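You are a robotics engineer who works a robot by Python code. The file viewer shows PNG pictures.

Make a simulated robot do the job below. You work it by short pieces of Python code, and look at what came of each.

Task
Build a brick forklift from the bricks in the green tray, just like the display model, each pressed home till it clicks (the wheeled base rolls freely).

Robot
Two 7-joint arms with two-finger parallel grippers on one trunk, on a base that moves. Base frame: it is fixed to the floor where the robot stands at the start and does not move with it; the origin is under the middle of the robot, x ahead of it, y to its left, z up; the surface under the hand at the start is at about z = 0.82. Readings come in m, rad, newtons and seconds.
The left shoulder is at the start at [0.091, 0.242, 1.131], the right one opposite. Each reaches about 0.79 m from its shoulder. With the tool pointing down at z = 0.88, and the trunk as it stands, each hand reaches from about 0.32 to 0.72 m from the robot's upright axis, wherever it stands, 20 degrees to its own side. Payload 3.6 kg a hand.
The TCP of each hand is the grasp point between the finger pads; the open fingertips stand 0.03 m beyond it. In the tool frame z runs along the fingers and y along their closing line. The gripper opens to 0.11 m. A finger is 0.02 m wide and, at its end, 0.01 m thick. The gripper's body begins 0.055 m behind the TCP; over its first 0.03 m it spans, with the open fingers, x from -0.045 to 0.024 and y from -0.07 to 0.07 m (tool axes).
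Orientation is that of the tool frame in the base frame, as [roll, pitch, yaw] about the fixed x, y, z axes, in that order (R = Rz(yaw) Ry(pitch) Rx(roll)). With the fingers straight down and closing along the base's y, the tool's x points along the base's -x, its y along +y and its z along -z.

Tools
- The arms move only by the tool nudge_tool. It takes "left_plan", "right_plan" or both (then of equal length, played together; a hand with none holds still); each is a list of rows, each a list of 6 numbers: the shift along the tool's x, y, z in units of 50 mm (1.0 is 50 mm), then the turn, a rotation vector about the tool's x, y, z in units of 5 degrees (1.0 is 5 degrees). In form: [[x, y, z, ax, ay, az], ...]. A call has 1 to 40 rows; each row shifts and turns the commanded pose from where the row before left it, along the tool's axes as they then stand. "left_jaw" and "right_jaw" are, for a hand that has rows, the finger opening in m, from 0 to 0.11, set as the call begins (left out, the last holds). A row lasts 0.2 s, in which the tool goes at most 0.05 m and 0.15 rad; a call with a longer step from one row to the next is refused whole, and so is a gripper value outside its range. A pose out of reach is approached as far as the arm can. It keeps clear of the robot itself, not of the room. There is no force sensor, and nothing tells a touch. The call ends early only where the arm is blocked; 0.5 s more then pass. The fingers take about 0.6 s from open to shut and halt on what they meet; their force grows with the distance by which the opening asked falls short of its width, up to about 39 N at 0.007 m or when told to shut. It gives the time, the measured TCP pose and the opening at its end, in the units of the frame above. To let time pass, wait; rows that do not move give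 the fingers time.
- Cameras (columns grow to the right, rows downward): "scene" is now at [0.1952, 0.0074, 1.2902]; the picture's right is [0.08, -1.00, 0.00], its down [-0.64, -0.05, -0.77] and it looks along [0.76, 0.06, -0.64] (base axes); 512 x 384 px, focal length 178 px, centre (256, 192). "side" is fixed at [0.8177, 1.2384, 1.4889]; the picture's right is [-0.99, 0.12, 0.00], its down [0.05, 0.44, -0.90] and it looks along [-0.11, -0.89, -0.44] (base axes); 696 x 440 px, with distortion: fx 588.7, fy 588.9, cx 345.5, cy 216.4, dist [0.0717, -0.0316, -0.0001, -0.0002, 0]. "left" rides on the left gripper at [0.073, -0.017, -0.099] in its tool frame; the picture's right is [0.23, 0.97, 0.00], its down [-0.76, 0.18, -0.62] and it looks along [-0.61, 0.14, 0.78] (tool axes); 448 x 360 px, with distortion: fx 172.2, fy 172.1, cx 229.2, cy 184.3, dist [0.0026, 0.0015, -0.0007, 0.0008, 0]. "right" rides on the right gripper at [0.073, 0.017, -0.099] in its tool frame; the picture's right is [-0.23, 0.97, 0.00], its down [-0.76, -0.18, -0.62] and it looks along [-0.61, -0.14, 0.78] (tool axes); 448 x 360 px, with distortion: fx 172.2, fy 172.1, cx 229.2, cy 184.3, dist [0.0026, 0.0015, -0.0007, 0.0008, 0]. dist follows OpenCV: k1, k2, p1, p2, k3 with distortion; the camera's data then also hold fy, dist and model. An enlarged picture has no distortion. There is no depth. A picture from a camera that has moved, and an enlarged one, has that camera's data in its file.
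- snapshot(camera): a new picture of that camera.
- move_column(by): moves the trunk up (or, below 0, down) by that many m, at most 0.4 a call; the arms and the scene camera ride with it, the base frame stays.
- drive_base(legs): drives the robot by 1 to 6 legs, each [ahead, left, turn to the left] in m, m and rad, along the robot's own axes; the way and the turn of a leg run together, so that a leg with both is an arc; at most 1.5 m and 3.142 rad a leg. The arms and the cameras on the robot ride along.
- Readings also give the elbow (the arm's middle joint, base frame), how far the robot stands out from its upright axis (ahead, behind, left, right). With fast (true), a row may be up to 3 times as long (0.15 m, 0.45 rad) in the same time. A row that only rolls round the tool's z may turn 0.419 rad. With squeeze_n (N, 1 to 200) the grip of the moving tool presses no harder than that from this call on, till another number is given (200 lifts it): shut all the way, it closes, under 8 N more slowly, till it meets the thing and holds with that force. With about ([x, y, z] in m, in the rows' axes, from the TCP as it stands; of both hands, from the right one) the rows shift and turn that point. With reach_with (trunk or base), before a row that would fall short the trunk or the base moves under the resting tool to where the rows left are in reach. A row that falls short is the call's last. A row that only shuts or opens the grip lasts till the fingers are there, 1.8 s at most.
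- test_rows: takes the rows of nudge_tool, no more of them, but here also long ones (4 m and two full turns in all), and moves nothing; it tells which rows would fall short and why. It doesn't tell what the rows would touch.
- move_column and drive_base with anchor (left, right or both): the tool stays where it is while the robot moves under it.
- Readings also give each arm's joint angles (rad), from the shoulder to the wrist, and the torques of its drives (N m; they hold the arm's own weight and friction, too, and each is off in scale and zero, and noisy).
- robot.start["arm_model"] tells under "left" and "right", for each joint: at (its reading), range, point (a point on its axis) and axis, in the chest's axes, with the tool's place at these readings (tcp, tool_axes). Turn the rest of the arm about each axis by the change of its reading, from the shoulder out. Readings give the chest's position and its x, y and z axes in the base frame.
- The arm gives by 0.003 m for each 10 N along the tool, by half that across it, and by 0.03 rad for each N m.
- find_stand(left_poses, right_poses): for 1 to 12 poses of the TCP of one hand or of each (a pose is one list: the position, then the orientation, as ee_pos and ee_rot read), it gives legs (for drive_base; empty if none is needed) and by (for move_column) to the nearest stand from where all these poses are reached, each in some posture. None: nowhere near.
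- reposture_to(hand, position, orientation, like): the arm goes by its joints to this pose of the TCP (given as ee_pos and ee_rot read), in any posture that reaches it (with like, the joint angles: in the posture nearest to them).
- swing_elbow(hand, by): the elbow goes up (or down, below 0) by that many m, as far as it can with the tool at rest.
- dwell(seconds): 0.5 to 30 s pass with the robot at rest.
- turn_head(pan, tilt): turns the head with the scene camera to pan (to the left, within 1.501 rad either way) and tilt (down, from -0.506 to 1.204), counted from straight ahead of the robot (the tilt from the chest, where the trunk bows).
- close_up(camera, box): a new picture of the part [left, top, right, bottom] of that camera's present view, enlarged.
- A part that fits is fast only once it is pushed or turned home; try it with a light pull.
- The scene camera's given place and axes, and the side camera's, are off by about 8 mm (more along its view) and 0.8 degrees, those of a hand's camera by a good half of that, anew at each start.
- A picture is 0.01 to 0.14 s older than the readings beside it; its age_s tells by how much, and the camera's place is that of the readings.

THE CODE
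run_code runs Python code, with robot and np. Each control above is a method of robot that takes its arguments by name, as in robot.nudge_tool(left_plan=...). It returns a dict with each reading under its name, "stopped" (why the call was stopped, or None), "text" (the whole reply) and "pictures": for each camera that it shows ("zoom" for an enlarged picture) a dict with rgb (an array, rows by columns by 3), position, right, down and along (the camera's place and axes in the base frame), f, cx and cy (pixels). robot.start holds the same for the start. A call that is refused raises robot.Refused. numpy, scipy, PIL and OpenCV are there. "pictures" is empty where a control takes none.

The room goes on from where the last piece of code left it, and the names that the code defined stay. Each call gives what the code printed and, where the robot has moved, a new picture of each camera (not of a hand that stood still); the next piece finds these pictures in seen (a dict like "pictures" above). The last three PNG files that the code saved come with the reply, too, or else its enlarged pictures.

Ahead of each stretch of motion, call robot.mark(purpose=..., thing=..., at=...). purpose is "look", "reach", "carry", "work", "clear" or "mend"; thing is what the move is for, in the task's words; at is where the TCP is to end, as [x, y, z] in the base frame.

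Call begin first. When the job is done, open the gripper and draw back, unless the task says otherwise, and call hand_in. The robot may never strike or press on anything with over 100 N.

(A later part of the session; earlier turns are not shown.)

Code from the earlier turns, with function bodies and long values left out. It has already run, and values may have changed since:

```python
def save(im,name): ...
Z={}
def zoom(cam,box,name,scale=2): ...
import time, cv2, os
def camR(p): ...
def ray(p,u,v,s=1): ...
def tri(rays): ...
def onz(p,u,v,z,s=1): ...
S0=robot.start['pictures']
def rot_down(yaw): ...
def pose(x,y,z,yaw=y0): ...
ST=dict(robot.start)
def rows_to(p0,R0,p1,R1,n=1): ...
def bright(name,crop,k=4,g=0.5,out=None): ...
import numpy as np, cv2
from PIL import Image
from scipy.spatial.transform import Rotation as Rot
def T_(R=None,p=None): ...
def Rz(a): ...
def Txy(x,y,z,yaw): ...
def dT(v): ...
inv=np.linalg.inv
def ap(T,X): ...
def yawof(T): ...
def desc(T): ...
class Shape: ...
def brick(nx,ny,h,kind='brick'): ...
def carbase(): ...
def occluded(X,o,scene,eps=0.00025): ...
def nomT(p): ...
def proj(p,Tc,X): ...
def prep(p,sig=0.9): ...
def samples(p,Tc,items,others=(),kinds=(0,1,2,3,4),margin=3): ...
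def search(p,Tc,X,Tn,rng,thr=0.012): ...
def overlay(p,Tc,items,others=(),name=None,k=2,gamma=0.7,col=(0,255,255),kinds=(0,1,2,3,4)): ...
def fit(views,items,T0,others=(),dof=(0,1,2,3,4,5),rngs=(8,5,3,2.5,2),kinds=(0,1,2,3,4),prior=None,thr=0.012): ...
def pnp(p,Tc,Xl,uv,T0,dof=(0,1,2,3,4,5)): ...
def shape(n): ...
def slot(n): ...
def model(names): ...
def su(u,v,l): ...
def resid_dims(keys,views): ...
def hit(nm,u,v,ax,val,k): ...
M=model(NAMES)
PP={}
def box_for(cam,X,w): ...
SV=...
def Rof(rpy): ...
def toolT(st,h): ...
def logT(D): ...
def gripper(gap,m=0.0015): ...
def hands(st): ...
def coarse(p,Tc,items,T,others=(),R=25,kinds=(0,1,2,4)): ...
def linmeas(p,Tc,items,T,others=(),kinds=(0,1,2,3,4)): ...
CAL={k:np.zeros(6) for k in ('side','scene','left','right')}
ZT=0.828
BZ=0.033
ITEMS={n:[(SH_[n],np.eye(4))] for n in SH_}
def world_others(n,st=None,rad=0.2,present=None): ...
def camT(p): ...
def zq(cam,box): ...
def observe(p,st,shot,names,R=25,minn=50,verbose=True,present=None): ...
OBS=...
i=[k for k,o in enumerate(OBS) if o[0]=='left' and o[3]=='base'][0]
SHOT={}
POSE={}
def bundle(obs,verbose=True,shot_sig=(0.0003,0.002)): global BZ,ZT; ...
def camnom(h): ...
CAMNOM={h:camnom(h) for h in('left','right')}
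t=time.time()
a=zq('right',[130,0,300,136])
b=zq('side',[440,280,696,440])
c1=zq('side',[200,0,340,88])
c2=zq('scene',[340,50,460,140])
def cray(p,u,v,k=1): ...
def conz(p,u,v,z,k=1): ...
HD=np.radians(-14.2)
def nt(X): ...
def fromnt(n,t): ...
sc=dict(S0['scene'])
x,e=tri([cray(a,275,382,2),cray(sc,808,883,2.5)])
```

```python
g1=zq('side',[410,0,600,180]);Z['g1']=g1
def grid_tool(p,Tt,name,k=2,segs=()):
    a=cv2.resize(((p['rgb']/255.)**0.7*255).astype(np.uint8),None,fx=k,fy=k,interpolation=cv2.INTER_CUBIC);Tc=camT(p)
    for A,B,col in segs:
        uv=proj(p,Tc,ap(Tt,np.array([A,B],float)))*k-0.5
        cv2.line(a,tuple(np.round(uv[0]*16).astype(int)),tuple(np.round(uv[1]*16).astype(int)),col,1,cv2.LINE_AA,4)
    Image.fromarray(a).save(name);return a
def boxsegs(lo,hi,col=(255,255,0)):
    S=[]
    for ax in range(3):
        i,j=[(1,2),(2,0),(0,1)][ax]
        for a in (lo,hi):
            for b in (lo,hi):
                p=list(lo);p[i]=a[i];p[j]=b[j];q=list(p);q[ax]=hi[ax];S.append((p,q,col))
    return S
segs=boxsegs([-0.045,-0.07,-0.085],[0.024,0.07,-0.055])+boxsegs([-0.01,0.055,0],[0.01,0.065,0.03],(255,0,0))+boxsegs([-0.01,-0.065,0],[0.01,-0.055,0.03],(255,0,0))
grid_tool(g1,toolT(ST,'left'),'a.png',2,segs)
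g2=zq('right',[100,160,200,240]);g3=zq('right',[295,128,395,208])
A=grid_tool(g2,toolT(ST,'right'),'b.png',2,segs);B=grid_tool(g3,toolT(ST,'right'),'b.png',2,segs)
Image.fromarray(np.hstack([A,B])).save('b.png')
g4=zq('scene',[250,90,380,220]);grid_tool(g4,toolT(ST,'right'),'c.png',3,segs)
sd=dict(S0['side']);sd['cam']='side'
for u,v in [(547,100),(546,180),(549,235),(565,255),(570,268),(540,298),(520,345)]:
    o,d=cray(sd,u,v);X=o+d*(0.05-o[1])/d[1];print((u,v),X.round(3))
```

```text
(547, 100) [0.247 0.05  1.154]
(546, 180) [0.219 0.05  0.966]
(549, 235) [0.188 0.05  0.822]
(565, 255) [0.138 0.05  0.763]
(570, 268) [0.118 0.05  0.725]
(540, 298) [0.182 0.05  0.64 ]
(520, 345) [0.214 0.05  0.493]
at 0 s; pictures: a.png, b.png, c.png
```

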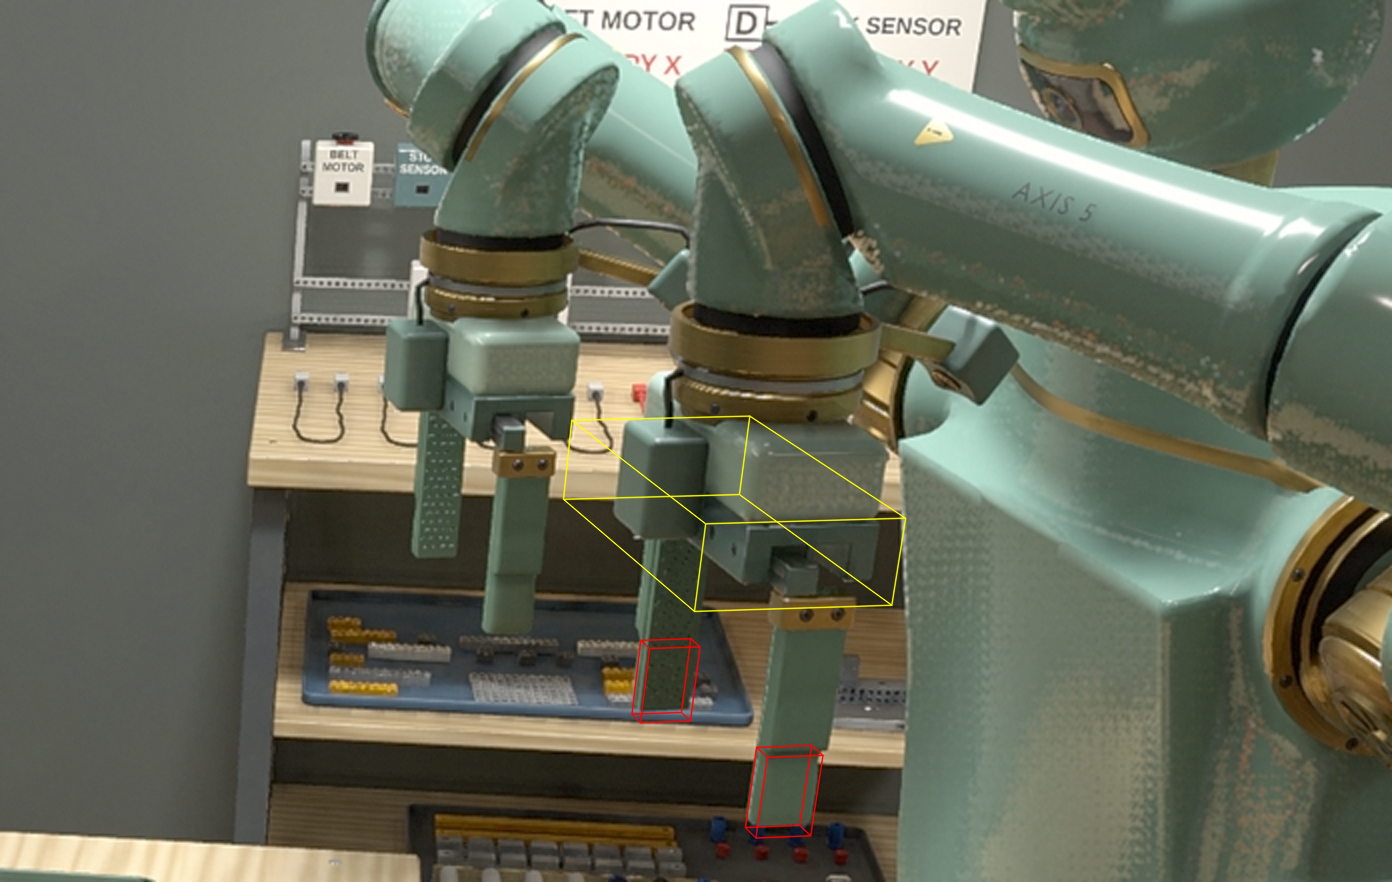

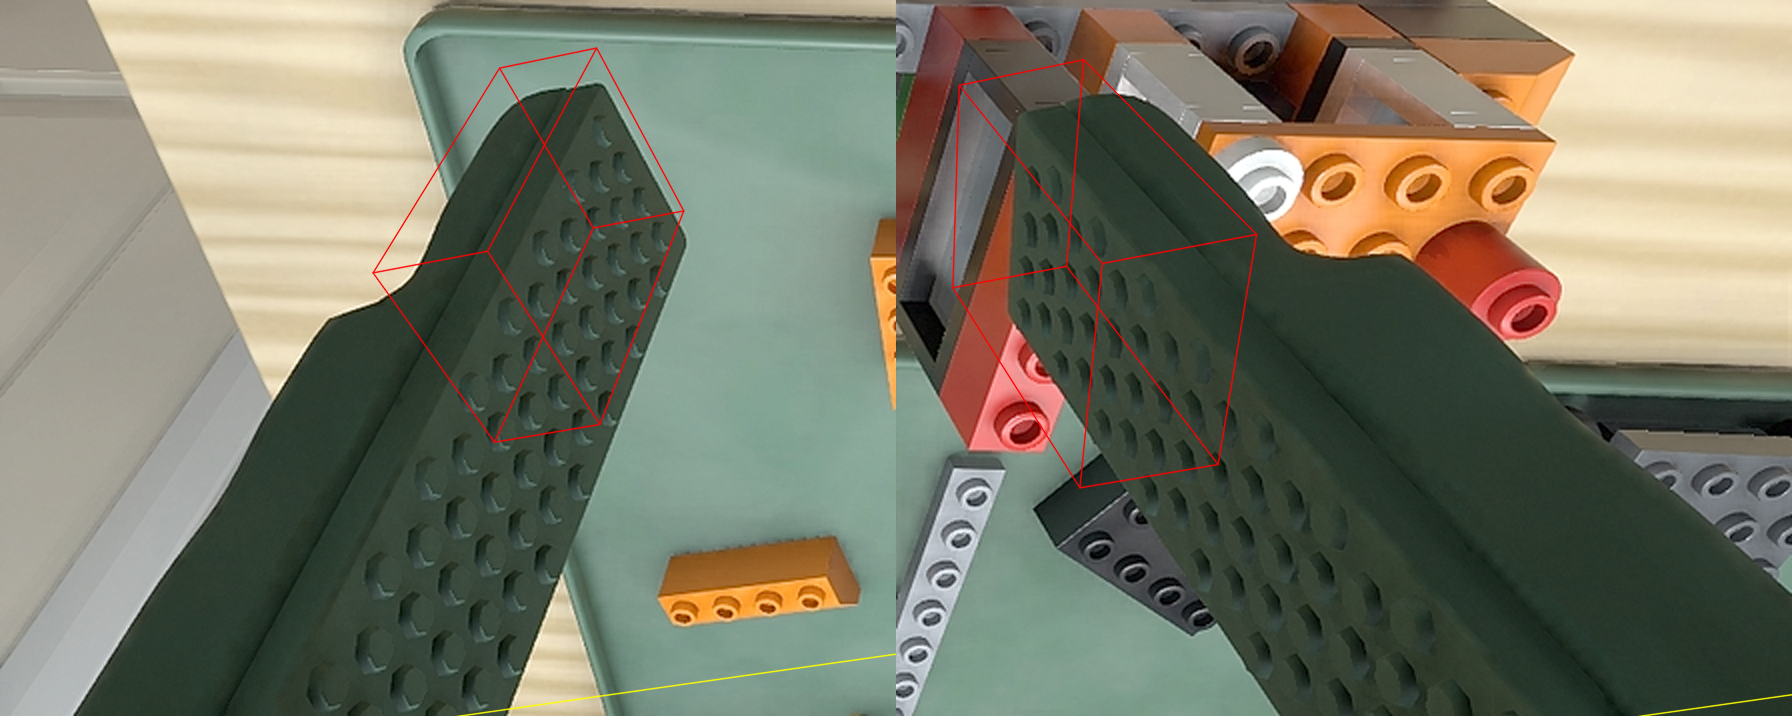

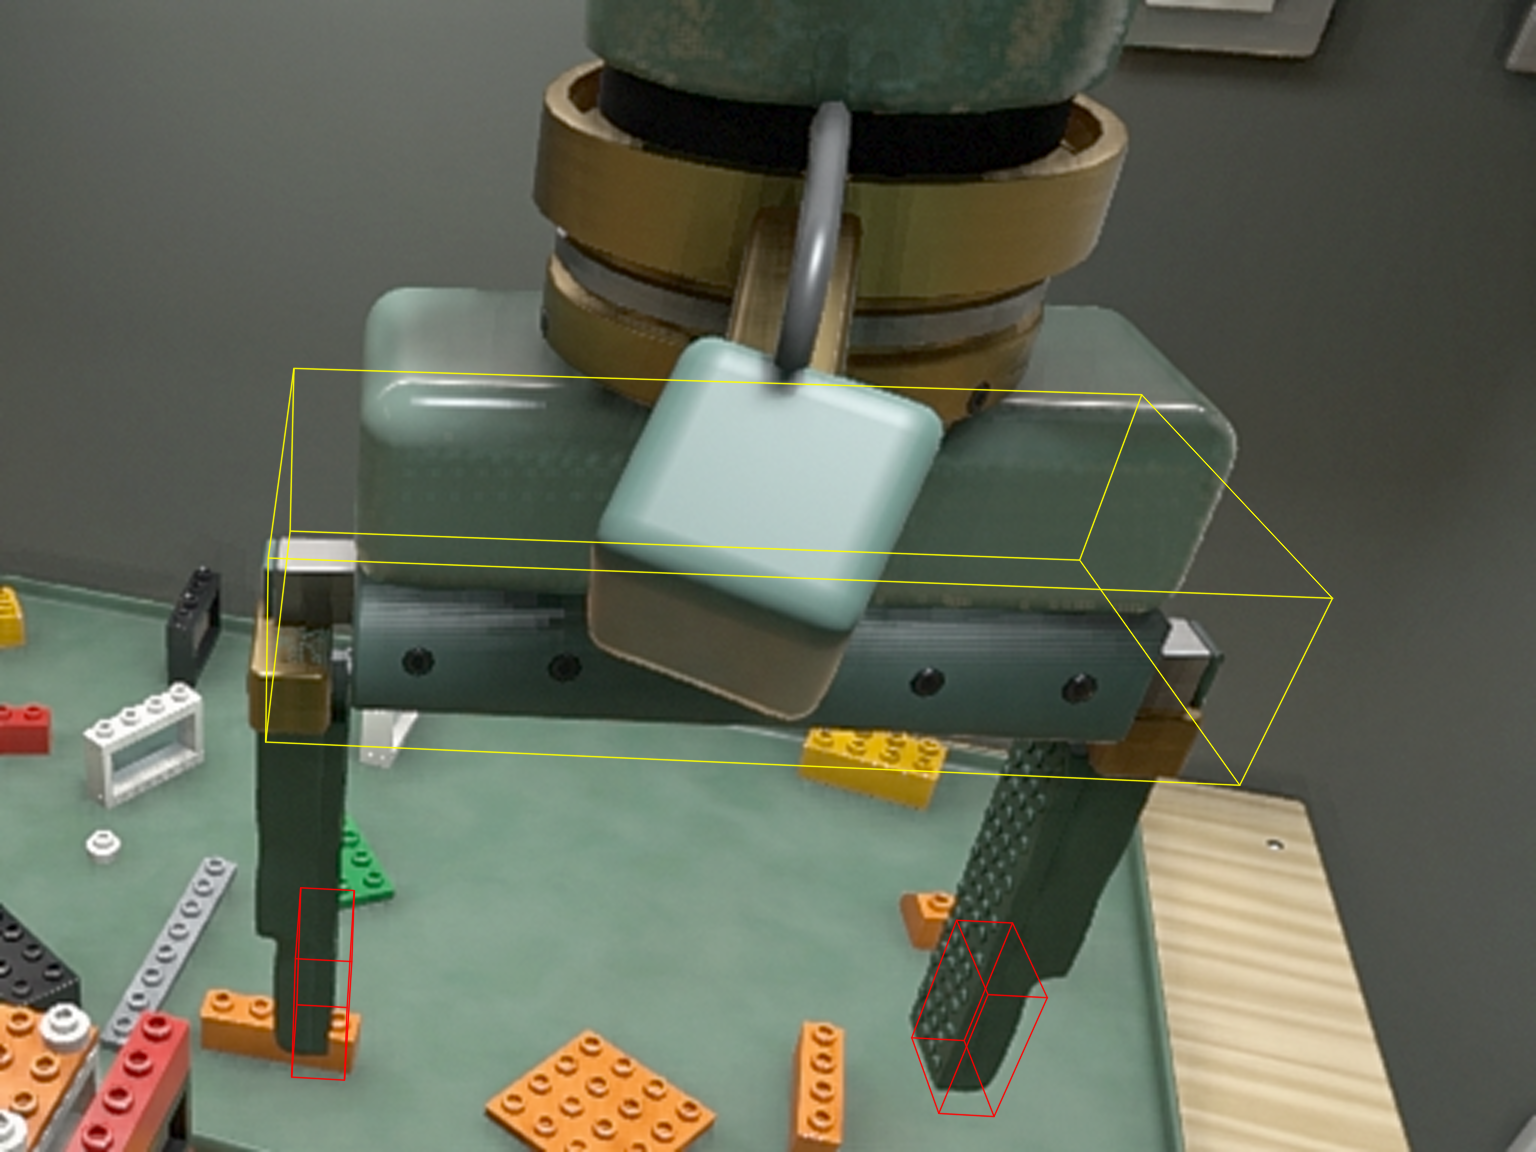

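```python
tgt=fromnt(0.21,0.29);x,y,hd=ST['robot x, y, heading'];phi=HD-0.0
d=Rz(-phi/2)[:2,:2]@tgt/np.sinc(phi/2/np.pi)
print(tgt,d,phi)
end=np.r_[tgt,0]+Rz(HD)@np.array(ST['left_ee_pos'])
robot.mark(purpose='reach',thing='bricks in the green tray',at=[float(v) for v in end])
r=robot.drive_base(legs=[[float(d[0]),float(d[1]),float(phi)]]);ST=r;print(r['text'])
print(nt(list(r['robot x, y, heading'][:2])+[0]),np.degrees(r['robot x, y, heading'][2]))
```

```text
[0.27472267 0.2296246 ] [0.24486032 0.26249123] -0.24783675378319478
time_s: 7.7
left_ee_pos: [0.7091, 0.377, 1.1355]
left_ee_rot: [3.141, 0.001, 2.916]
left_finger_gap: 0.1102
left_joint angles: [2.58, 0.979, -1.887, 2.005, 2.861, -2.14, 1.74]
left_joint torques: [9.94, -3.96, 5.56, -2.78, -0.08, -0.02, 0.07]
left_elbow: [0.5867, 0.6341, 1.2687]
right_ee_pos: [0.6383, 0.0724, 1.1045]
right_ee_rot: [3.141, -0.001, 2.916]
right_finger_gap: 0.1101
right_joint angles: [2.314, 0.396, -1.646, 1.869, -1.66, 1.895, -2.3]
right_joint torques: [12.71, 1.64, 5.3, -3.39, 0.08, 0.05, -0.13]
right_elbow: [0.5159, -0.1904, 1.287]
trunk travel left (down, up): [-0.248, 0.515]
robot x, y, heading: [0.2524, 0.214, -0.222]
stands out: [0.468, 0.328, 0.556, 0.392]
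chest position: [0.3221, 0.1982, 1.134]
chest axes: [[0.955, -0.2203, -0.1985], [0.2247, 0.9744, -0.0001], [0.1935, -0.0445, 0.9801]]
head pan, tilt: [0.079, 0.7]
stopped in leg 1: the robot was blocked (the scanner: something stands in the base's way); the commanded pose is now the measured one
[0.192 0.269 0.   ] -12.719663051904275
at 8 s; pictures: scene, right, left, side
```

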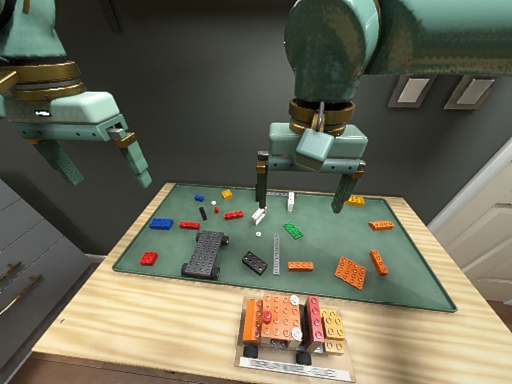

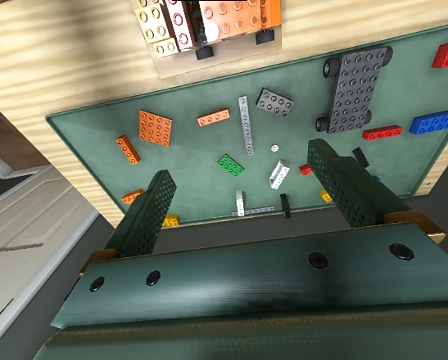

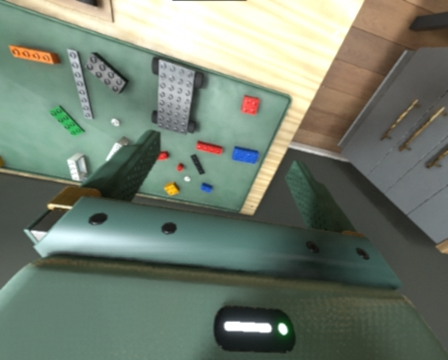

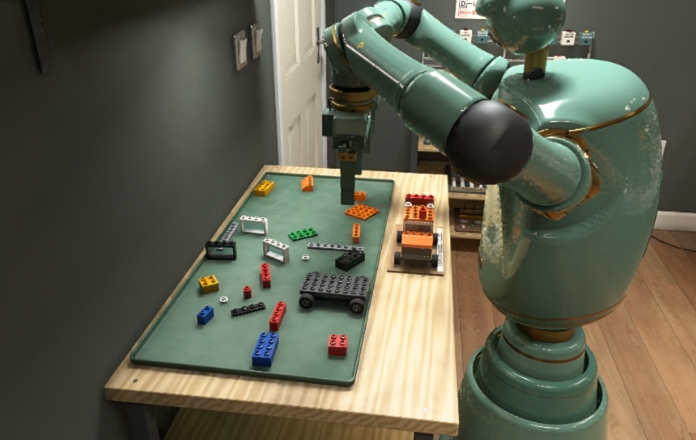

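```python
FULL={'scene':(512,384,177.7,256,192),'side':(696,440,588.7,345.5,216.4),'left':(448,360,172.2,229.2,184.3),'right':(448,360,172.2,229.2,184.3)}
def cam_now(cam,st):
    if cam in('left','right'): return toolT(st,cam)@CAMNOM[cam]@dT(CAL[cam])
    if cam=='side': return nomT(S0['side'])@dT(CAL['side'])
    return SCENE_T@dT(CAL['scene'])
def look_at(cam,st,X,pad=4,minw=None):
    W,H,f,cx,cy=FULL[cam];uv=proj(dict(f=f,cx=cx,cy=cy),cam_now(cam,st),np.array(X,float).reshape(-1,3))
    lo=uv.min(0)-pad;hi=uv.max(0)+pad;c=(lo+hi)/2;w=max(hi[0]-lo[0],(hi[1]-lo[1])*W/H,minw or W/6);w=min(w,W);h=w*H/W
    l=np.clip(c[0]-w/2,0,W-w);t=np.clip(c[1]-h/2,0,H-h)
    return zq(cam,[round(l),round(t),round(l+w),round(t+h)])
def corners(n,T=None):
    T=PP[n] if T is None else T
    return np.concatenate([ap(T@t,s.E[::7]) for s,t in ITEMS[n]])
SCENE_T=nomT(seen['scene'])
def survey(cam,st,groups,shot,R=20,save=None,verbose=False,present=None):
    out=[];ims=[]
    for g in groups:
        p=look_at(cam,st,np.concatenate([corners(n) for n in g]))
        out+=observe(p,st,shot,g,R=R,verbose=verbose,present=present)
        ims.append(overlay(p,p['drawnT'],p['drawn'],hands(st),k=1) if p['drawn'] else p['rgb'])
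    if save:
        while len(ims)%3: ims.append(np.zeros_like(ims[0]))
        Image.fromarray(np.vstack([np.hstack(ims[i:i+3]) for i in range(0,len(ims),3)])).save(save)
    return out
new=survey('right',ST,[['roof','or1'],['slope'],['or2','greyR'],['blk24','wr1'],['base'],['green','ww2'],['ww1','greyL','bw'],['red2','blkpl'],['blue24']],'r1',save='a.png',verbose=True)
new+=survey('left',ST,[['or2'],['greyR','blk24'],['base'],['red22'],['red2','blue24'],['blkpl','redr','wr2','yel22','blue12']],'l1',save='b.png',verbose=True)
new+=survey('scene',ST,[['base'],['roof','or1'],['blk24','greyR','or2'],['blue24','red2','red22'],['blkpl','redr','wr2','yel22','blue12','red1'],['model']],'scene1',save='c.png',verbose=True)
```

```text
right roof (0, -1) 0.61 {'n': 682, 'rms': 0.51, 'inl': 0.85} [-0.3  0.9  0.9]
right or1 (-1, -1) 0.65 {'n': 255, 'rms': 0.39, 'inl': 0.9} [-0.6  0.4  0.7]
right or2 (1, 0) 0.64 {'n': 260, 'rms': 0.47, 'inl': 0.85} [-0.   0.9  0.7]
right greyR (2, 1) 0.64 {'n': 461, 'rms': 0.48, 'inl': 0.85} [0.2 0.7 0.6]
right blk24 (3, 0) 0.56 {'n': 413, 'rms': 0.54, 'inl': 0.83} [ 0.4  0.9 -0.1]
right wr1 (2, 0) 0.61 {'n': 73, 'rms': 0.66, 'inl': 0.76} [0.1 0.4 0.5]
right base (2, 1) 0.53 {'n': 1191, 'rms': 0.48, 'inl': 0.81} [0.8 0.7 0.1]
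right green (1, 1) 0.6 {'n': 381, 'rms': 0.5, 'inl': 0.84} [0.  0.3 0.7]
right ww2 (1, 1) 0.63 {'n': 278, 'rms': 0.47, 'inl': 0.86} [0.1 0.4 0.9]
right ww1 (0, 1) 0.66 {'n': 270, 'rms': 0.46, 'inl': 0.81} [-1.8  0.6  2.5]
right greyL (0, 1) 0.55 {'n': 376, 'rms': 0.52, 'inl': 0.85} [-0.1  0.1  1.1]
right bw (1, 2) 0.51 {'n': 276, 'rms': 0.39, 'inl': 0.87} [ 1.8 -0.  -0.4]
right red2 (1, 2) 0.65 {'n': 260, 'rms': 0.5, 'inl': 0.89} [ 1.4  0.6 -0.4]
right blue24 (1, 2) 0.6 {'n': 303, 'rms': 0.52, 'inl': 0.83} [0.9 0.1 0.3]
left or2 (-1, -1) 0.64 {'n': 254, 'rms': 0.39, 'inl': 0.93} [-0.4  0.4  0.7]
left greyR (-1, -1) 0.6 {'n': 397, 'rms': 0.59, 'inl': 0.75} [-0.4 -0.   0.1]
left blk24 (-1, -1) 0.62 {'n': 414, 'rms': 0.46, 'inl': 0.91} [ 0.  -1.1 -1.6]
left base (-1, -1) 0.54 {'n': 1162, 'rms': 0.57, 'inl': 0.76} [-0.3 -0.1 -0.3]
left red22 (-1, -2) 0.58 {'n': 240, 'rms': 0.61, 'inl': 0.86} [-0.6 -0.3  0.2]
left red2 (-1, -1) 0.61 {'n': 242, 'rms': 0.55, 'inl': 0.87} [-0.1 -0.2 -0.7]
left blue24 (-1, -2) 0.56 {'n': 388, 'rms': 0.49, 'inl': 0.86} [-0.2 -0.1 -1.2]
left blkpl (-1, -2) 0.56 {'n': 217, 'rms': 0.44, 'inl': 0.8} [ 0.3 -0.4 -2.2]
left redr (0, -2) 0.63 {'n': 73, 'rms': 0.52, 'inl': 0.87} [ 2.4 -1.4 -5.2]
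left wr2 (0, -2) 0.63 {'n': 73, 'rms': 0.74, 'inl': 0.8} [-1.3  0.2  0.1]
left yel22 (0, -2) 0.6 {'n': 233, 'rms': 0.46, 'inl': 0.89} [ 1.1 -0.7 -2.4]
left blue12 (0, -2) 0.55 {'n': 147, 'rms': 0.49, 'inl': 0.9} [-0.4 -0.2 -1.2]
scene base (-1, 0) 0.51 {'n': 1114, 'rms': 0.4, 'inl': 0.78} [-0.3  0.2  0.3]
scene roof (-1, 0) 0.57 {'n': 644, 'rms': 0.5, 'inl': 0.8} [ 0.   0.2 -0.2]
scene or1 (-1, 0) 0.62 {'n': 254, 'rms': 0.36, 'inl': 0.91} [ 0.4 -0.7 -1. ]
scene blk24 (-1, 0) 0.61 {'n': 412, 'rms': 0.43, 'inl': 0.89} [ 0.2  0.2 -0.3]
scene greyR (0, 0) 0.63 {'n': 443, 'rms': 0.35, 'inl': 0.9} [ 0.   0.1 -0.3]
scene or2 (-1, 0) 0.61 {'n': 251, 'rms': 0.48, 'inl': 0.87} [-0.1  0.4  0.4]
scene blue24 (-1, 0) 0.54 {'n': 396, 'rms': 0.4, 'inl': 0.92} [ 1.2  1.2 -1.2]
scene red2 (0, 0) 0.57 {'n': 258, 'rms': 0.45, 'inl': 0.91} [ 2.1  1.1 -2.2]
scene red22 (-1, 0) 0.59 {'n': 237, 'rms': 0.42, 'inl': 0.91} [ 1.3  1.7 -1.9]
scene blkpl (-1, 1) 0.49 {'n': 231, 'rms': 0.52, 'inl': 0.84} [-0.2  0.3 -0.1]
scene redr (0, 0) 0.57 {'n': 70, 'rms': 0.61, 'inl': 0.81} [ 10.3   2.  -10.2]
scene wr2 (0, 0) 0.6 {'n': 72, 'rms': 0.5, 'inl': 0.92} [-0.2  0.4 -0. ]
scene yel22 (-1, 0) 0.53 {'n': 233, 'rms': 0.53, 'inl': 0.92} [ 0.8  0.7 -0.5]
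scene blue12 (0, 0) 0.53 {'n': 148, 'rms': 0.41, 'inl': 0.94} [ 1.3  0.6 -1.2]
scene red1 (0, 0) 0.57 {'n': 236, 'rms': 0.35, 'inl': 0.94} [ 0.6  0.4 -0.4]
scene model (0, 0) 0.54 {'n': 2899, 'rms': 0.62, 'inl': 0.81} [-0.   0.1 -0.1]
at 8 s; pictures: a.png, b.png, c.png
```

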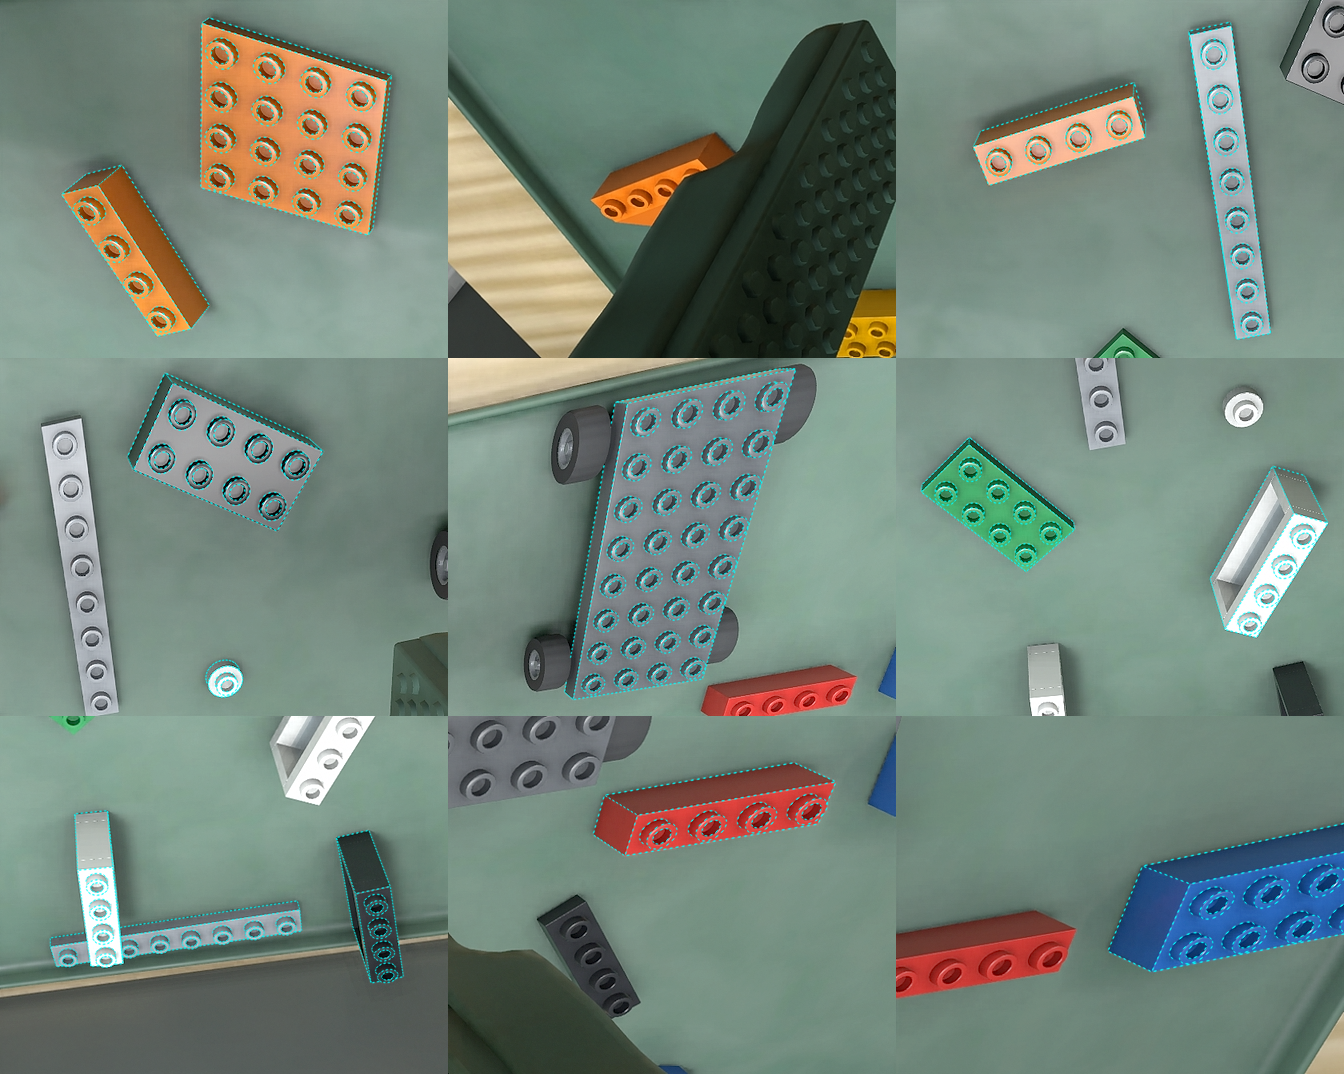

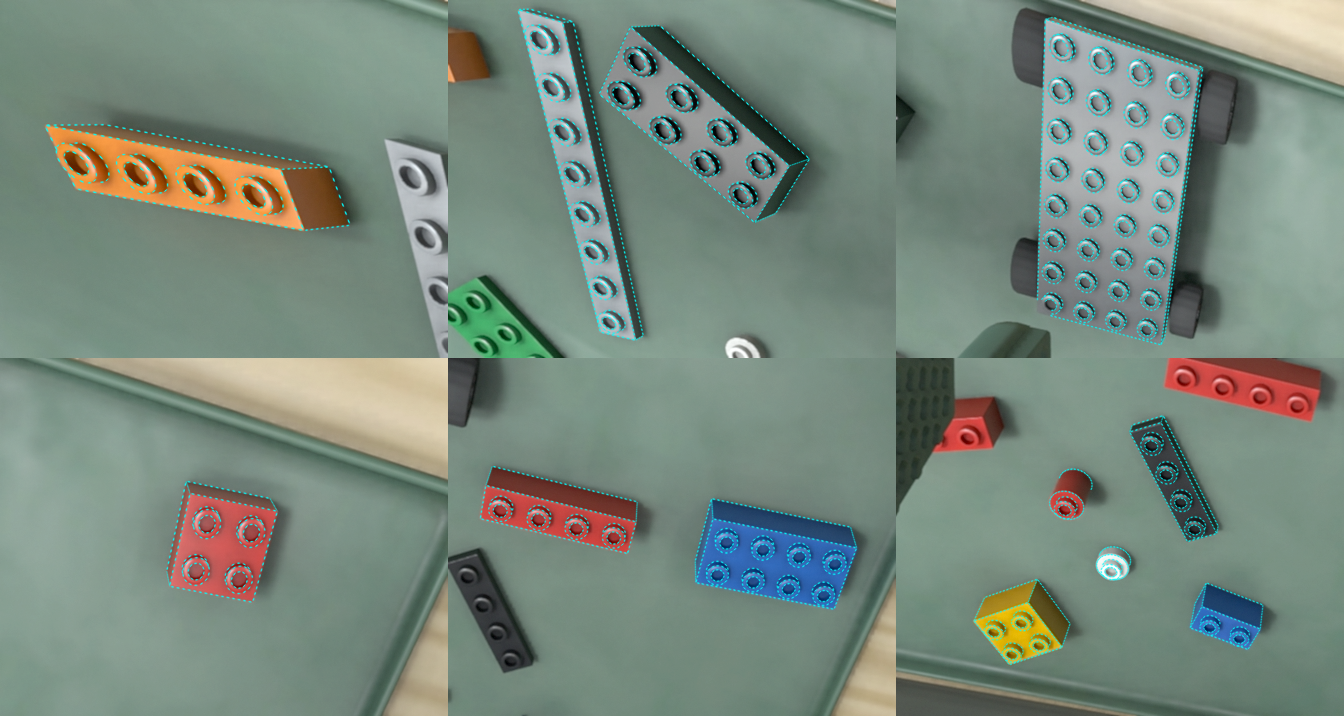

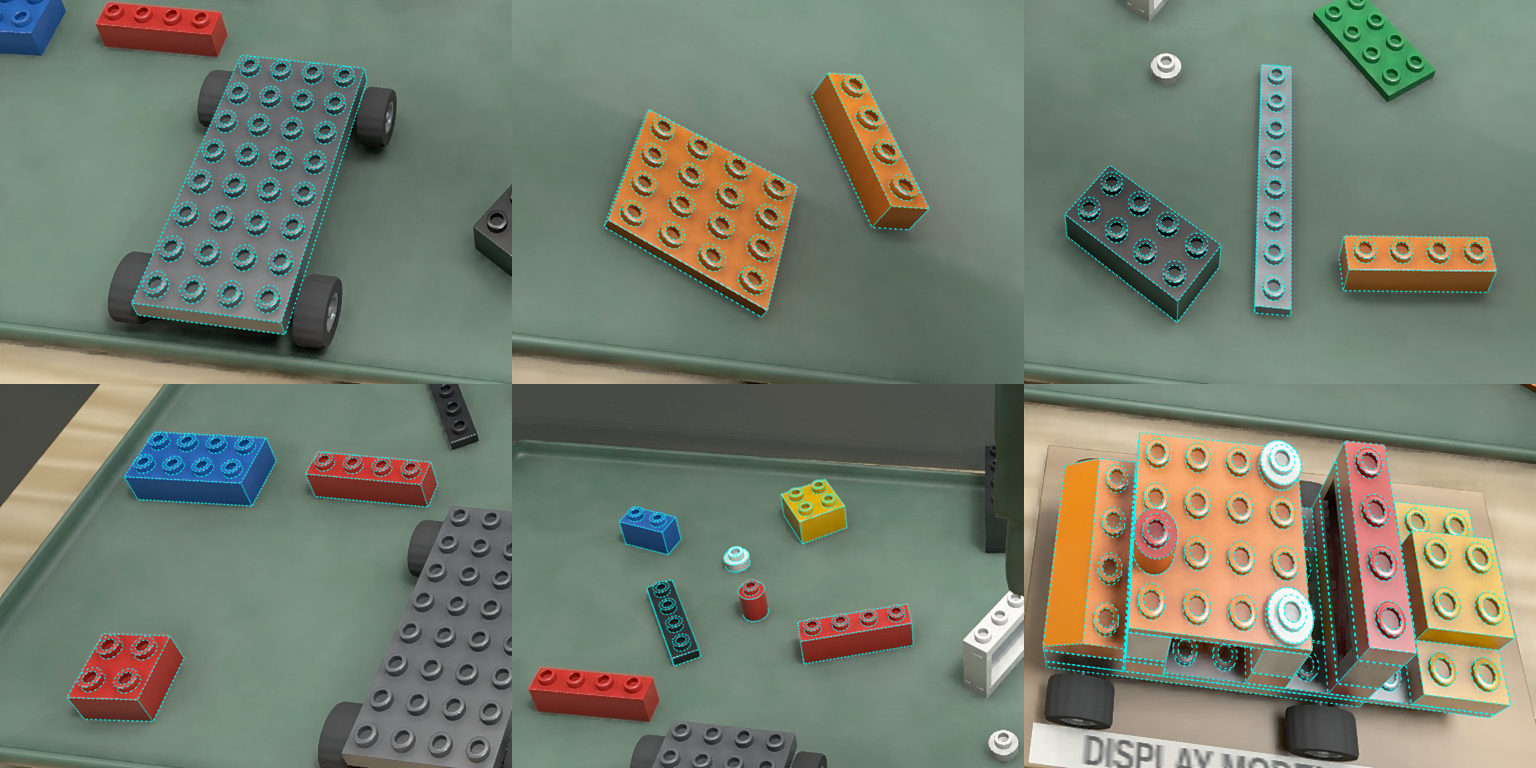

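```python
OBS+=new;bundle(OBS)
for n in POSE: PP[n]=POSE[n]
p=zq('right',[125,0,295,90]);overlay(p,camT(p),[(s,PP['model']@t) for s,t in M],name='a.png',k=2,kinds=(0,4))
FT={}
rows=[]
for h in('left','right'):
    row=[]
    for sg in(-1,1):
        p=look_at(h,ST,ap(toolT(ST,h),np.array([[0,sg*0.057,0.022]])));FT[h,sg]=p
        a=cv2.resize((np.clip(p['rgb']/255.*1.6,0,1)**0.6*255).astype(np.uint8),None,fx=2,fy=2,interpolation=cv2.INTER_CUBIC);row.append(a)
    Image.fromarray(np.hstack(row)).save('ft_%s.png'%h)
```

```text
side [-1.5  0.5  2.7 -0.6 -5.9 -7.6] +- [2.9 2.2 1.5 0.2 1.3 0.7]
scene [ 1.4  2.4 -3.1  5.7  3.4 -0.3] +- [1.5 1.9 2.2 2.1 2.3 2.2]
left [ 1.4  6.2 -0.6 -5.2  5.   3.5] +- [1.3 1.8 2.4 1.4 1.6 1.7]
right [-3.8 -2.9  5.5  5.6  0.6 -4.8] +- [1.4 1.6 2.2 1.4 1.6 1.7]
tray z 0.8276 +- 0.0023, base top 0.0321 chi median 1.0 []
at 8 s; pictures: a.png, ft_left.png, ft_right.png
```

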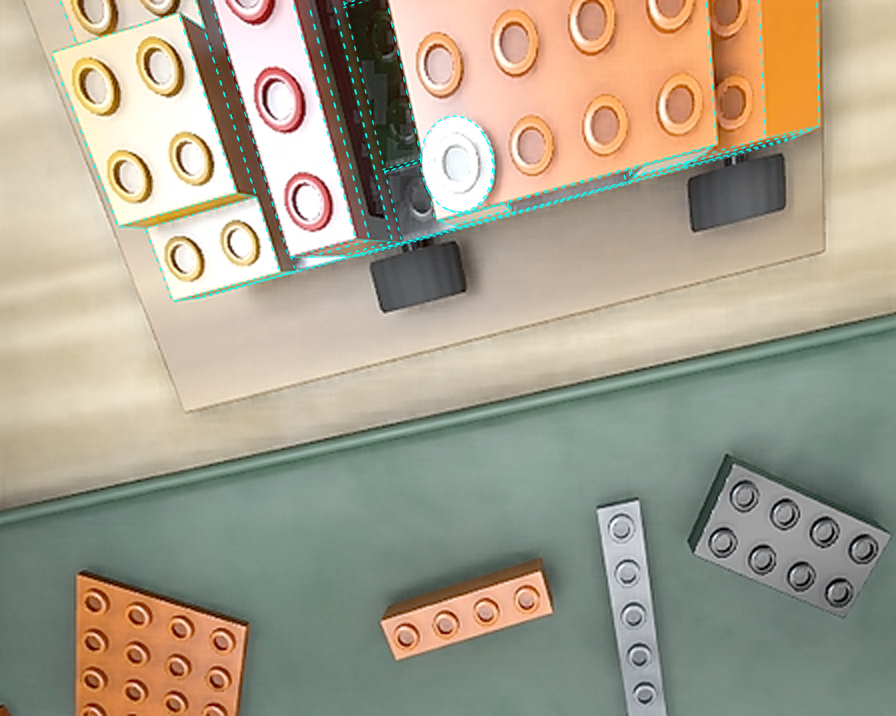

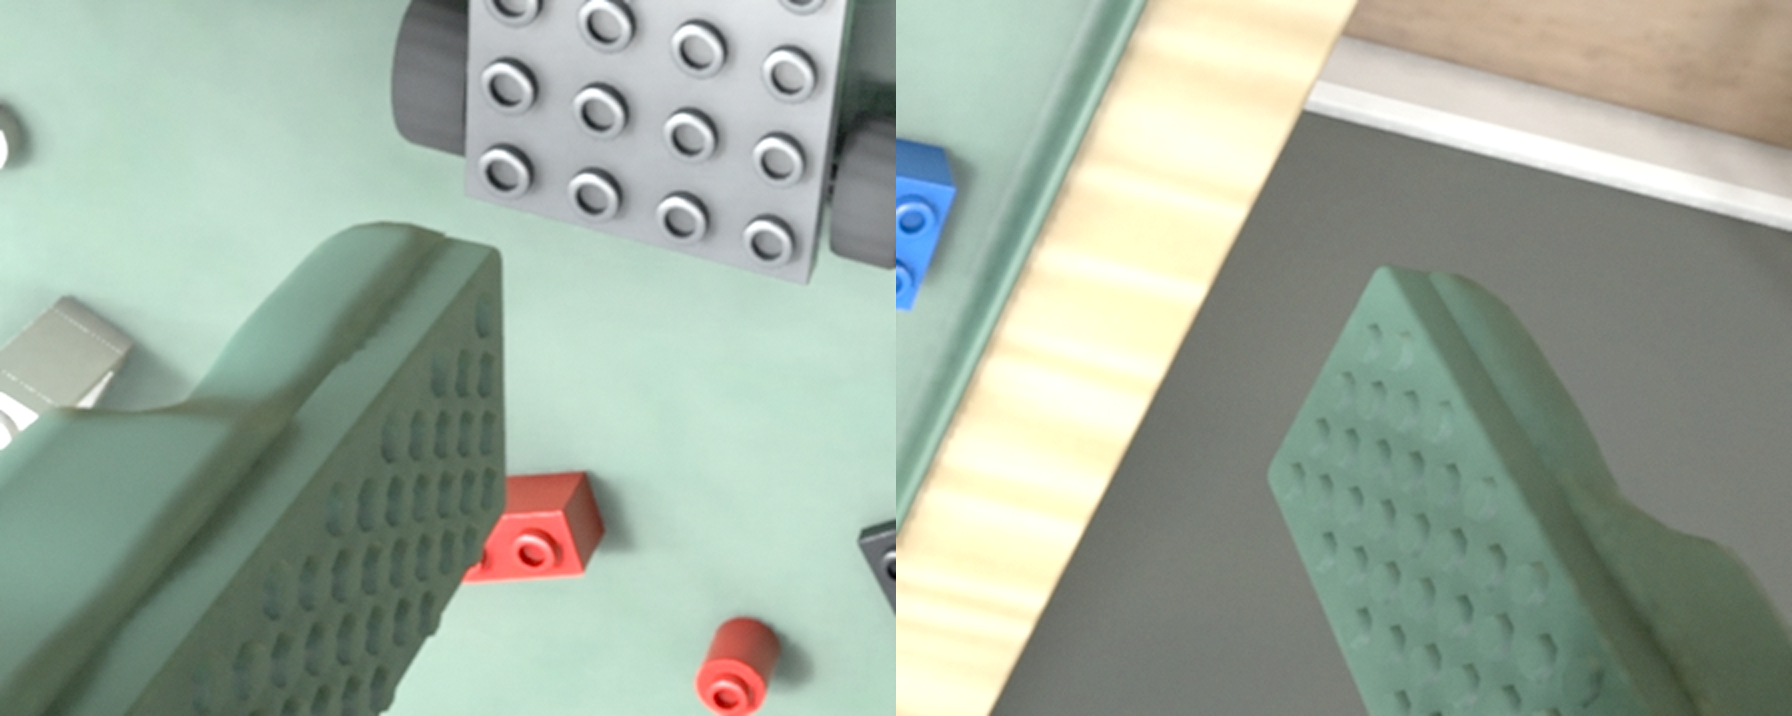

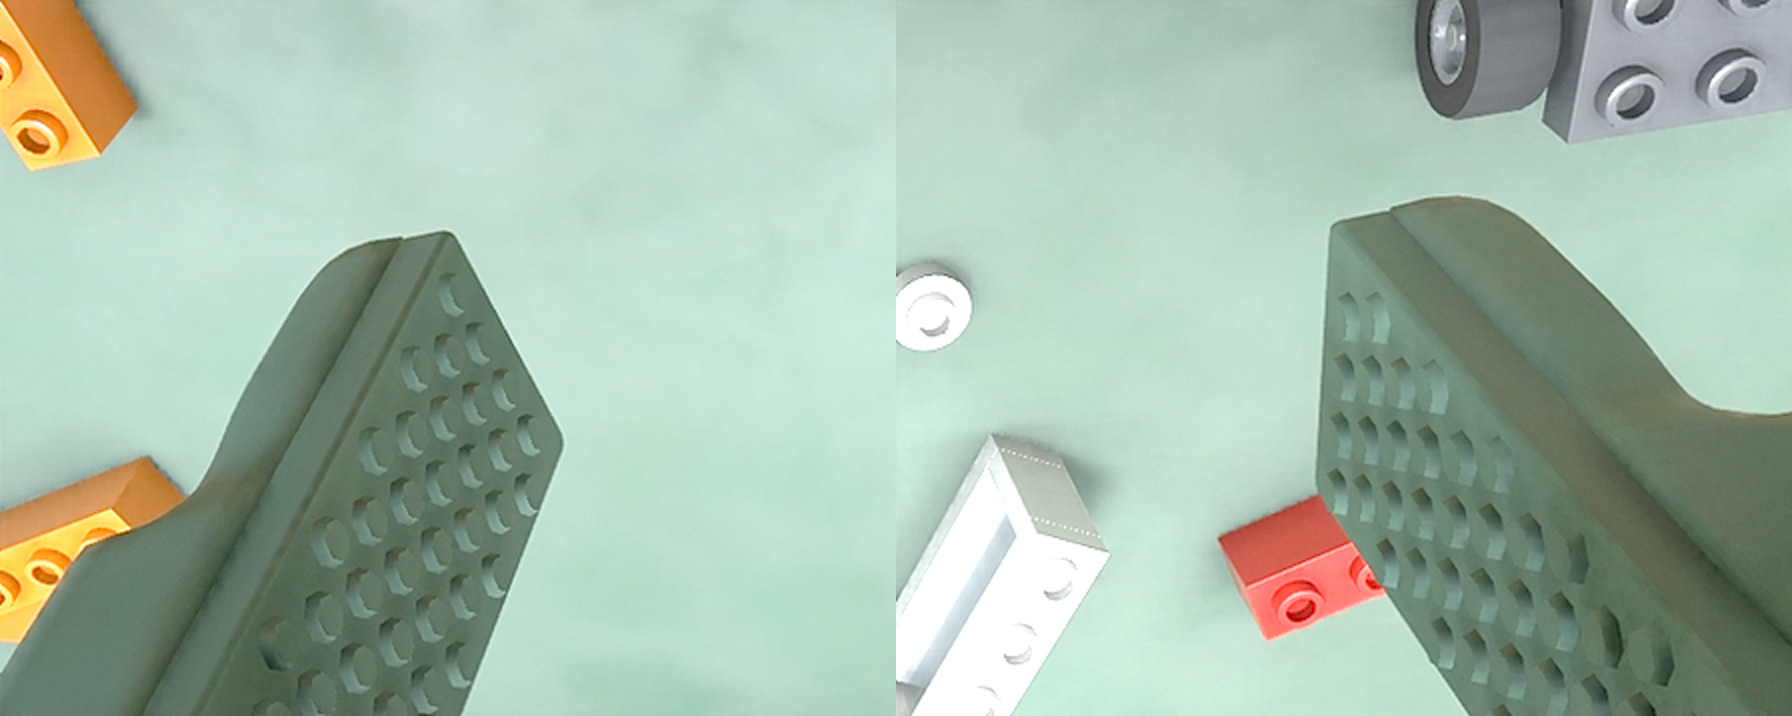

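```python
FC=[('left',-1,1,(501,250)),('left',-1,-1,(507,510)),('left',1,1,(487,263)),('left',1,-1,(370,476)),('right',-1,1,(451,229)),('right',-1,-1,(566,442)),('right',1,1,(435,222)),('right',1,-1,(420,484))]
FOBS=[]
for h,sg,sx,uv in FC:
    p=FT[h,sg];FOBS.append((h,inv(toolT(ST,h))@nomT(p),dict(f=p['f'],cx=p['cx'],cy=p['cy']),sx,sg*0.055,np.array(uv)/2))
for h in('left','right'): print(h,desc(inv(toolT(ST,h))@nomT(FT[h,1])),desc(CAMNOM[h]))
```

```text
left p(mm)=[ 74.17 -16.99 -98.98] rpy=[-3.842e+01 -4.000e-02  7.681e+01] p(mm)=[ 73.05 -17.65 -99.1 ] rpy=[-38.56  -0.08  76.91]
right p(mm)=[ 72.54  17.5  -99.62] rpy=[-3.8530e+01 -6.0000e-02  1.0326e+02] p(mm)=[ 72.39  16.8  -98.87] rpy=[-3.8640e+01  7.0000e-02  1.0311e+02]
at 8 s; pictures: none, as the robot has not moved
```

```python
for h in('left','right'):
    print(h,desc(nomT(S0[h])),'|',desc(nomT(FT[h,1])),'|',desc(nomT(seen[h])))
    print('   tool',desc(toolT(robot.start,h)),'|',desc(toolT(ST,h)))
A0={h:nomT(S0[h]) for h in('left','right','scene')};A1={h:nomT(seen[h]) for h in('left','right','scene')}
for h in A0: print(h,desc(A1[h]@inv(A0[h])))
for h in('left','right'): print('tool',h,desc(toolT(ST,h)@inv(toolT(robot.start,h))))
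print({k:np.round(v*1000,1) for k,v in SHOT.items()})
r=robot.snapshot(camera='left');print(r.keys(),r['text'])
```

```text
left p(mm)=[ 334.3  243.7 1234.9] rpy=[141.36   0.   103.24] | p(mm)=[ 632.9  377.  1234.4] rpy=[1.4152e+02 2.0000e-02 9.0260e+01] | p(mm)=[ 632.9  377.  1234.4] rpy=[1.4152e+02 2.0000e-02 9.0260e+01]
   tool p(mm)=[ 407.4  261.7 1135.9] rpy=[ 1.7991e+02  6.0000e-02 -1.7985e+02] | p(mm)=[ 709.1  377.  1135.5] rpy=[1.7997e+02 6.0000e-02 1.6707e+02]
right p(mm)=[ 336.5  -35.7 1203.9] rpy=[ 1.4153e+02 -6.0000e-02  7.6930e+01] | p(mm)=[ 571.6  105.6 1204.2] rpy=[1.4153e+02 4.0000e-02 6.3820e+01] | p(mm)=[ 571.6  105.6 1204.2] rpy=[1.4153e+02 4.0000e-02 6.3820e+01]
   tool p(mm)=[ 408.6  -52.4 1104.8] rpy=[ 1.7997e+02 -1.7000e-01 -1.7997e+02] | p(mm)=[ 638.3   72.4 1104.5] rpy=[ 1.7997e+02 -6.0000e-02  1.6707e+02]
left p(mm)=[248.96 214.11   0.63] rpy=[ -0.06   0.15 -12.98]
right p(mm)=[251.08 214.75   0.36] rpy=[ -0.1    0.02 -13.11]
scene p(mm)=[252.12 214.14   0.  ] rpy=[ -0.     0.   -12.99]
tool left p(mm)=[ 2.5281e+02  2.1314e+02 -1.4000e-01] rpy=[ -0.06  -0.   -13.07]
tool right p(mm)=[254.01 214.6   -1.11] rpy=[  0.    -0.11 -12.96]
{'l0': array([-0.2, -0.1,  0.2, -0.1,  0.9, -0.1]), 'r0': array([ 0.1,  0.2, -0.2,  0.7,  0.2,  0.6]), 'scene0': array([ 0.4, -0. , -0. ,  0.4,  0.1,  0.1]), 'l1': array([ 0.2,  0.2, -0.3, -0.9, -1.2,  0. ]), 'r1': array([-0.1, -0.3,  0.2, -0.7,  0.6, -1.4]), 'scene1': array([-0.3,  0.1, -0. ,  0.4,  0.4, -0.1])}
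dict_keys(['stopped', 'text', 'taken', 'pictures']) taken
at 8 s; pictures: none, as the robot has not moved
```

```python
for h,sg in(('left',-1),('right',1)):
    CAMNOM[h]=T_(Rot.from_euler('xyz',[-38.54,0,90+sg*13.17],degrees=True).as_matrix(),[0.073,sg*0.0172,-0.0991])
FING=dict(w=0.01,z=0.03)
def bundle(obs,verbose=True,shot_sig=(0.00035,0.0013),iters=5):
    global ZT,BZ
    things=sorted({o[3] for o in obs});shots=sorted({o[2] for o in obs if o[0]!='side'});cams=list(CAL)
    idx={};k=0
    for c_ in cams: idx[c_]=k;k+=6
    for s in shots: idx['s'+s]=k;k+=6
    for t in things: idx['t'+t]=k;k+=4
    iz=k;k+=4
    x=np.zeros(k);x[iz:]=[ZT,BZ,FING['w']-0.01,FING['z']-0.03]
    for c_ in cams: x[idx[c_]:idx[c_]+6]=CAL[c_]
    for s in shots: x[idx['s'+s]:idx['s'+s]+6]=SHOT.get(s,np.zeros(6))
    for t in things:
        T=POSE.get(t,PP.get(t.split('#')[0]));x[idx['t'+t]:idx['t'+t]+4]=[*T[:3,3],yawof(T)]
    def TT(x,t):
        a=x[idx['t'+t]:idx['t'+t]+4];b=t.split('#')[0]
        return Txy(a[0],a[1],a[2] if b=='model' else x[iz]+(x[iz+1] if b=='base' else 0),a[3])
    def shotT(x,cam,Tn,s):
        if cam=='side': return Tn
        v=x[idx['s'+s]:idx['s'+s]+6]
        return Tn@dT(v)
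    def one(x,o):
        cam,Tn,s,t,m=o;Tc=shotT(x,cam,Tn,s)@dT(x[idx[cam]:idx[cam]+6]);D=inv(m['Trel'])@inv(Tc)@TT(x,t)
        if t.split('#')[0] in('wr1','wr2','redr'): D=D@T_(Rz(-yawof(D)))
        return m['A']@logT(D)+m['b']
    def fone(x,o):
        h,_,p,sx,y,uv=o
        return (proj(p,CAMNOM[h]@dT(x[idx[h]:idx[h]+6]),np.array([[sx*(0.01+x[iz+2]),y,0.03+x[iz+3]]]))[0]-uv)/0.8
    sig=np.ones(k)*1e3;sig[iz+2:]=[0.001,0.002]
    for c_ in cams: sig[idx[c_]:idx[c_]+6]=([0.005,0.005,0.008,0.008,0.008,0.008] if c_ in('side','scene') else [0.003,0.003,0.005,0.005,0.005,0.005])
    for s in shots: sig[idx['s'+s]:idx['s'+s]+6]=[shot_sig[0]]*3+[shot_sig[1]]*3
    for it in range(iters):
        Hm=np.diag(1/sig**2+1e-3);g=np.where(sig<1,x/sig**2,0);chi=[]
        jobs=[(one,o,list(range(idx[o[0]],idx[o[0]]+6))+list(range(idx['t'+o[3]],idx['t'+o[3]]+4))+[iz,iz+1]+([] if o[0]=='side' else list(range(idx['s'+o[2]],idx['s'+o[2]]+6)))) for o in obs]
        jobs+=[(fone,o,list(range(idx[o[0]],idx[o[0]]+6))+[iz+2,iz+3]) for o in FOBS]
        for f,o,cols in jobs:
            r=f(x,o);J=np.zeros((len(r),len(cols)))
            for j,cidx in enumerate(cols):
                x[cidx]+=1e-7;J[:,j]=(f(x,o)-r)/1e-7;x[cidx]-=1e-7
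            w=1/(1+(r@r)/(25 if it>1 else 1e4));Hm[np.ix_(cols,cols)]+=w*J.T@J;g[cols]+=w*J.T@r;chi.append(np.sqrt(r@r))
        x-=np.linalg.solve(Hm,g)
    sd=np.sqrt(np.diag(np.linalg.inv(Hm)))
    for c_ in cams: CAL[c_]=x[idx[c_]:idx[c_]+6].copy()
    for s in shots: SHOT[s]=x[idx['s'+s]:idx['s'+s]+6].copy()
    for t in things: POSE[t]=TT(x,t)
    ZT,BZ=x[iz],x[iz+1];FING.update(w=0.01+x[iz+2],z=0.03+x[iz+3])
    if verbose:
        for c_ in cams: print(c_,np.round(CAL[c_]*1000,1),'+-',np.round(sd[idx[c_]:idx[c_]+6]*1000,1))
        print('tray z %.4f +- %.4f, base top %.4f'%(ZT,sd[iz],BZ),FING,sd[iz+2:],'chi median %.1f'%np.median(chi),[(o[2],o[3],round(c_,1)) for o,c_ in zip(obs,chi) if c_>6],'fingers',np.round(chi[len(obs):],1))
bundle(OBS)
for n in POSE: PP[n]=POSE[n]
AM=robot.start['arm_model']
def chestT(st): 
    R=np.array(st['chest axes']).T;u,s,vt=np.linalg.svd(R);return T_(u@vt,st['chest position'])
def fk(h,q,C):
    a=AM[h];T=np.eye(4);pts=[];axs=[]
    for i in range(7):
        p=np.array(a['point'][i]);ax=np.array(a['axis'][i]);ax=ax/np.linalg.norm(ax)
        pts.append(ap(C@T,p[None])[0]);axs.append((C@T)[:3,:3]@ax)
        R=Rot.from_rotvec(ax*(q[i]-a['at'][i])).as_matrix();T=T@T_(R,p-R@p)
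    Rt=np.array(a['tool_axes']).T;u,s,vt=np.linalg.svd(Rt)
    return C@T@T_(u@vt,a['tcp']),np.array(pts),np.array(axs)
for h in('left','right'): print(h,desc(fk(h,ST[h+'_joint angles'],chestT(ST))[0]),desc(toolT(ST,h)))
for n in PP: print(n,nt(PP[n][:3,3]),round(np.degrees(yawof(PP[n])-HD),1))
```

```text
side [-0.1  2.7  6.  -0.6 -6.3 -7.8] +- [0.8 1.4 0.8 0.2 0.6 0.3]
scene [ 3.3  5.8 -1.6  6.1  3.4 -0.7] +- [0.4 1.2 1.  1.  1.1 1. ]
left [-0.3  2.1  1.5 -4.9  4.8  3.8] +- [0.2 0.9 1.2 1.  1.  0.7]
right [-5.7 -4.6  7.8  5.2  1.  -4.4] +- [0.2 0.9 1.2 1.  0.9 0.7]
tray z 0.8242 +- 0.0015, base top 0.0321 {'w': np.float64(0.009521254642196794), 'z': np.float64(0.027031495255694222)} [4.46863978e-05 1.49136311e-03] chi median 1.0 [] fingers [1.5 0.3 1.7 1.  0.  0.8 0.4 1.8]
left p(mm)=[ 707.66  377.67 1136.1 ] rpy=[1.7999e+02 1.0000e-02 1.6713e+02] p(mm)=[ 709.1  377.  1135.5] rpy=[1.7997e+02 6.0000e-02 1.6707e+02]
right p(mm)=[ 637.43   71.69 1104.31] rpy=[-1.7998e+02  1.0000e-02  1.6708e+02] p(mm)=[ 638.3   72.4 1104.5] rpy=[ 1.7997e+02 -6.0000e-02  1.6707e+02]
yel24 [ 0.909 -0.042  0.824] 171.0
slope [ 0.799 -0.093  0.824] 192.0
or1 [ 0.66  -0.028  0.824] 91.4
roof [0.629 0.051 0.824] 150.3
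or2 [0.627 0.183 0.824] 185.0
ww1 [0.87  0.196 0.824] 85.6
green [0.753 0.193 0.824] -144.1
greyR [0.667 0.245 0.824] 179.7
greyL [0.925 0.227 0.824] -89.2
bw [0.908 0.322 0.824] 96.0
ww2 [0.79  0.305 0.824] 61.2
wr1 [0.725 0.302 0.824] 13.9
blk24 [0.626 0.304 0.824] 147.4
red1 [0.79  0.392 0.824] -161.4
yel22 [0.894 0.441 0.824] -144.2
redr [0.81  0.458 0.824] 11.4
wr2 [0.851 0.481 0.824] 14.4
blue12 [0.865 0.541 0.824] 166.9
blkpl [0.795 0.504 0.824] 122.3
red2 [0.732 0.525 0.824] 179.3
blue24 [0.73  0.62  0.824] 181.9
red22 [0.61  0.592 0.824] 183.9
base [0.638 0.438 0.856] 178.3
model [0.485 0.243 0.858] -90.0
at 8 s; pictures: none, as the robot has not moved
```

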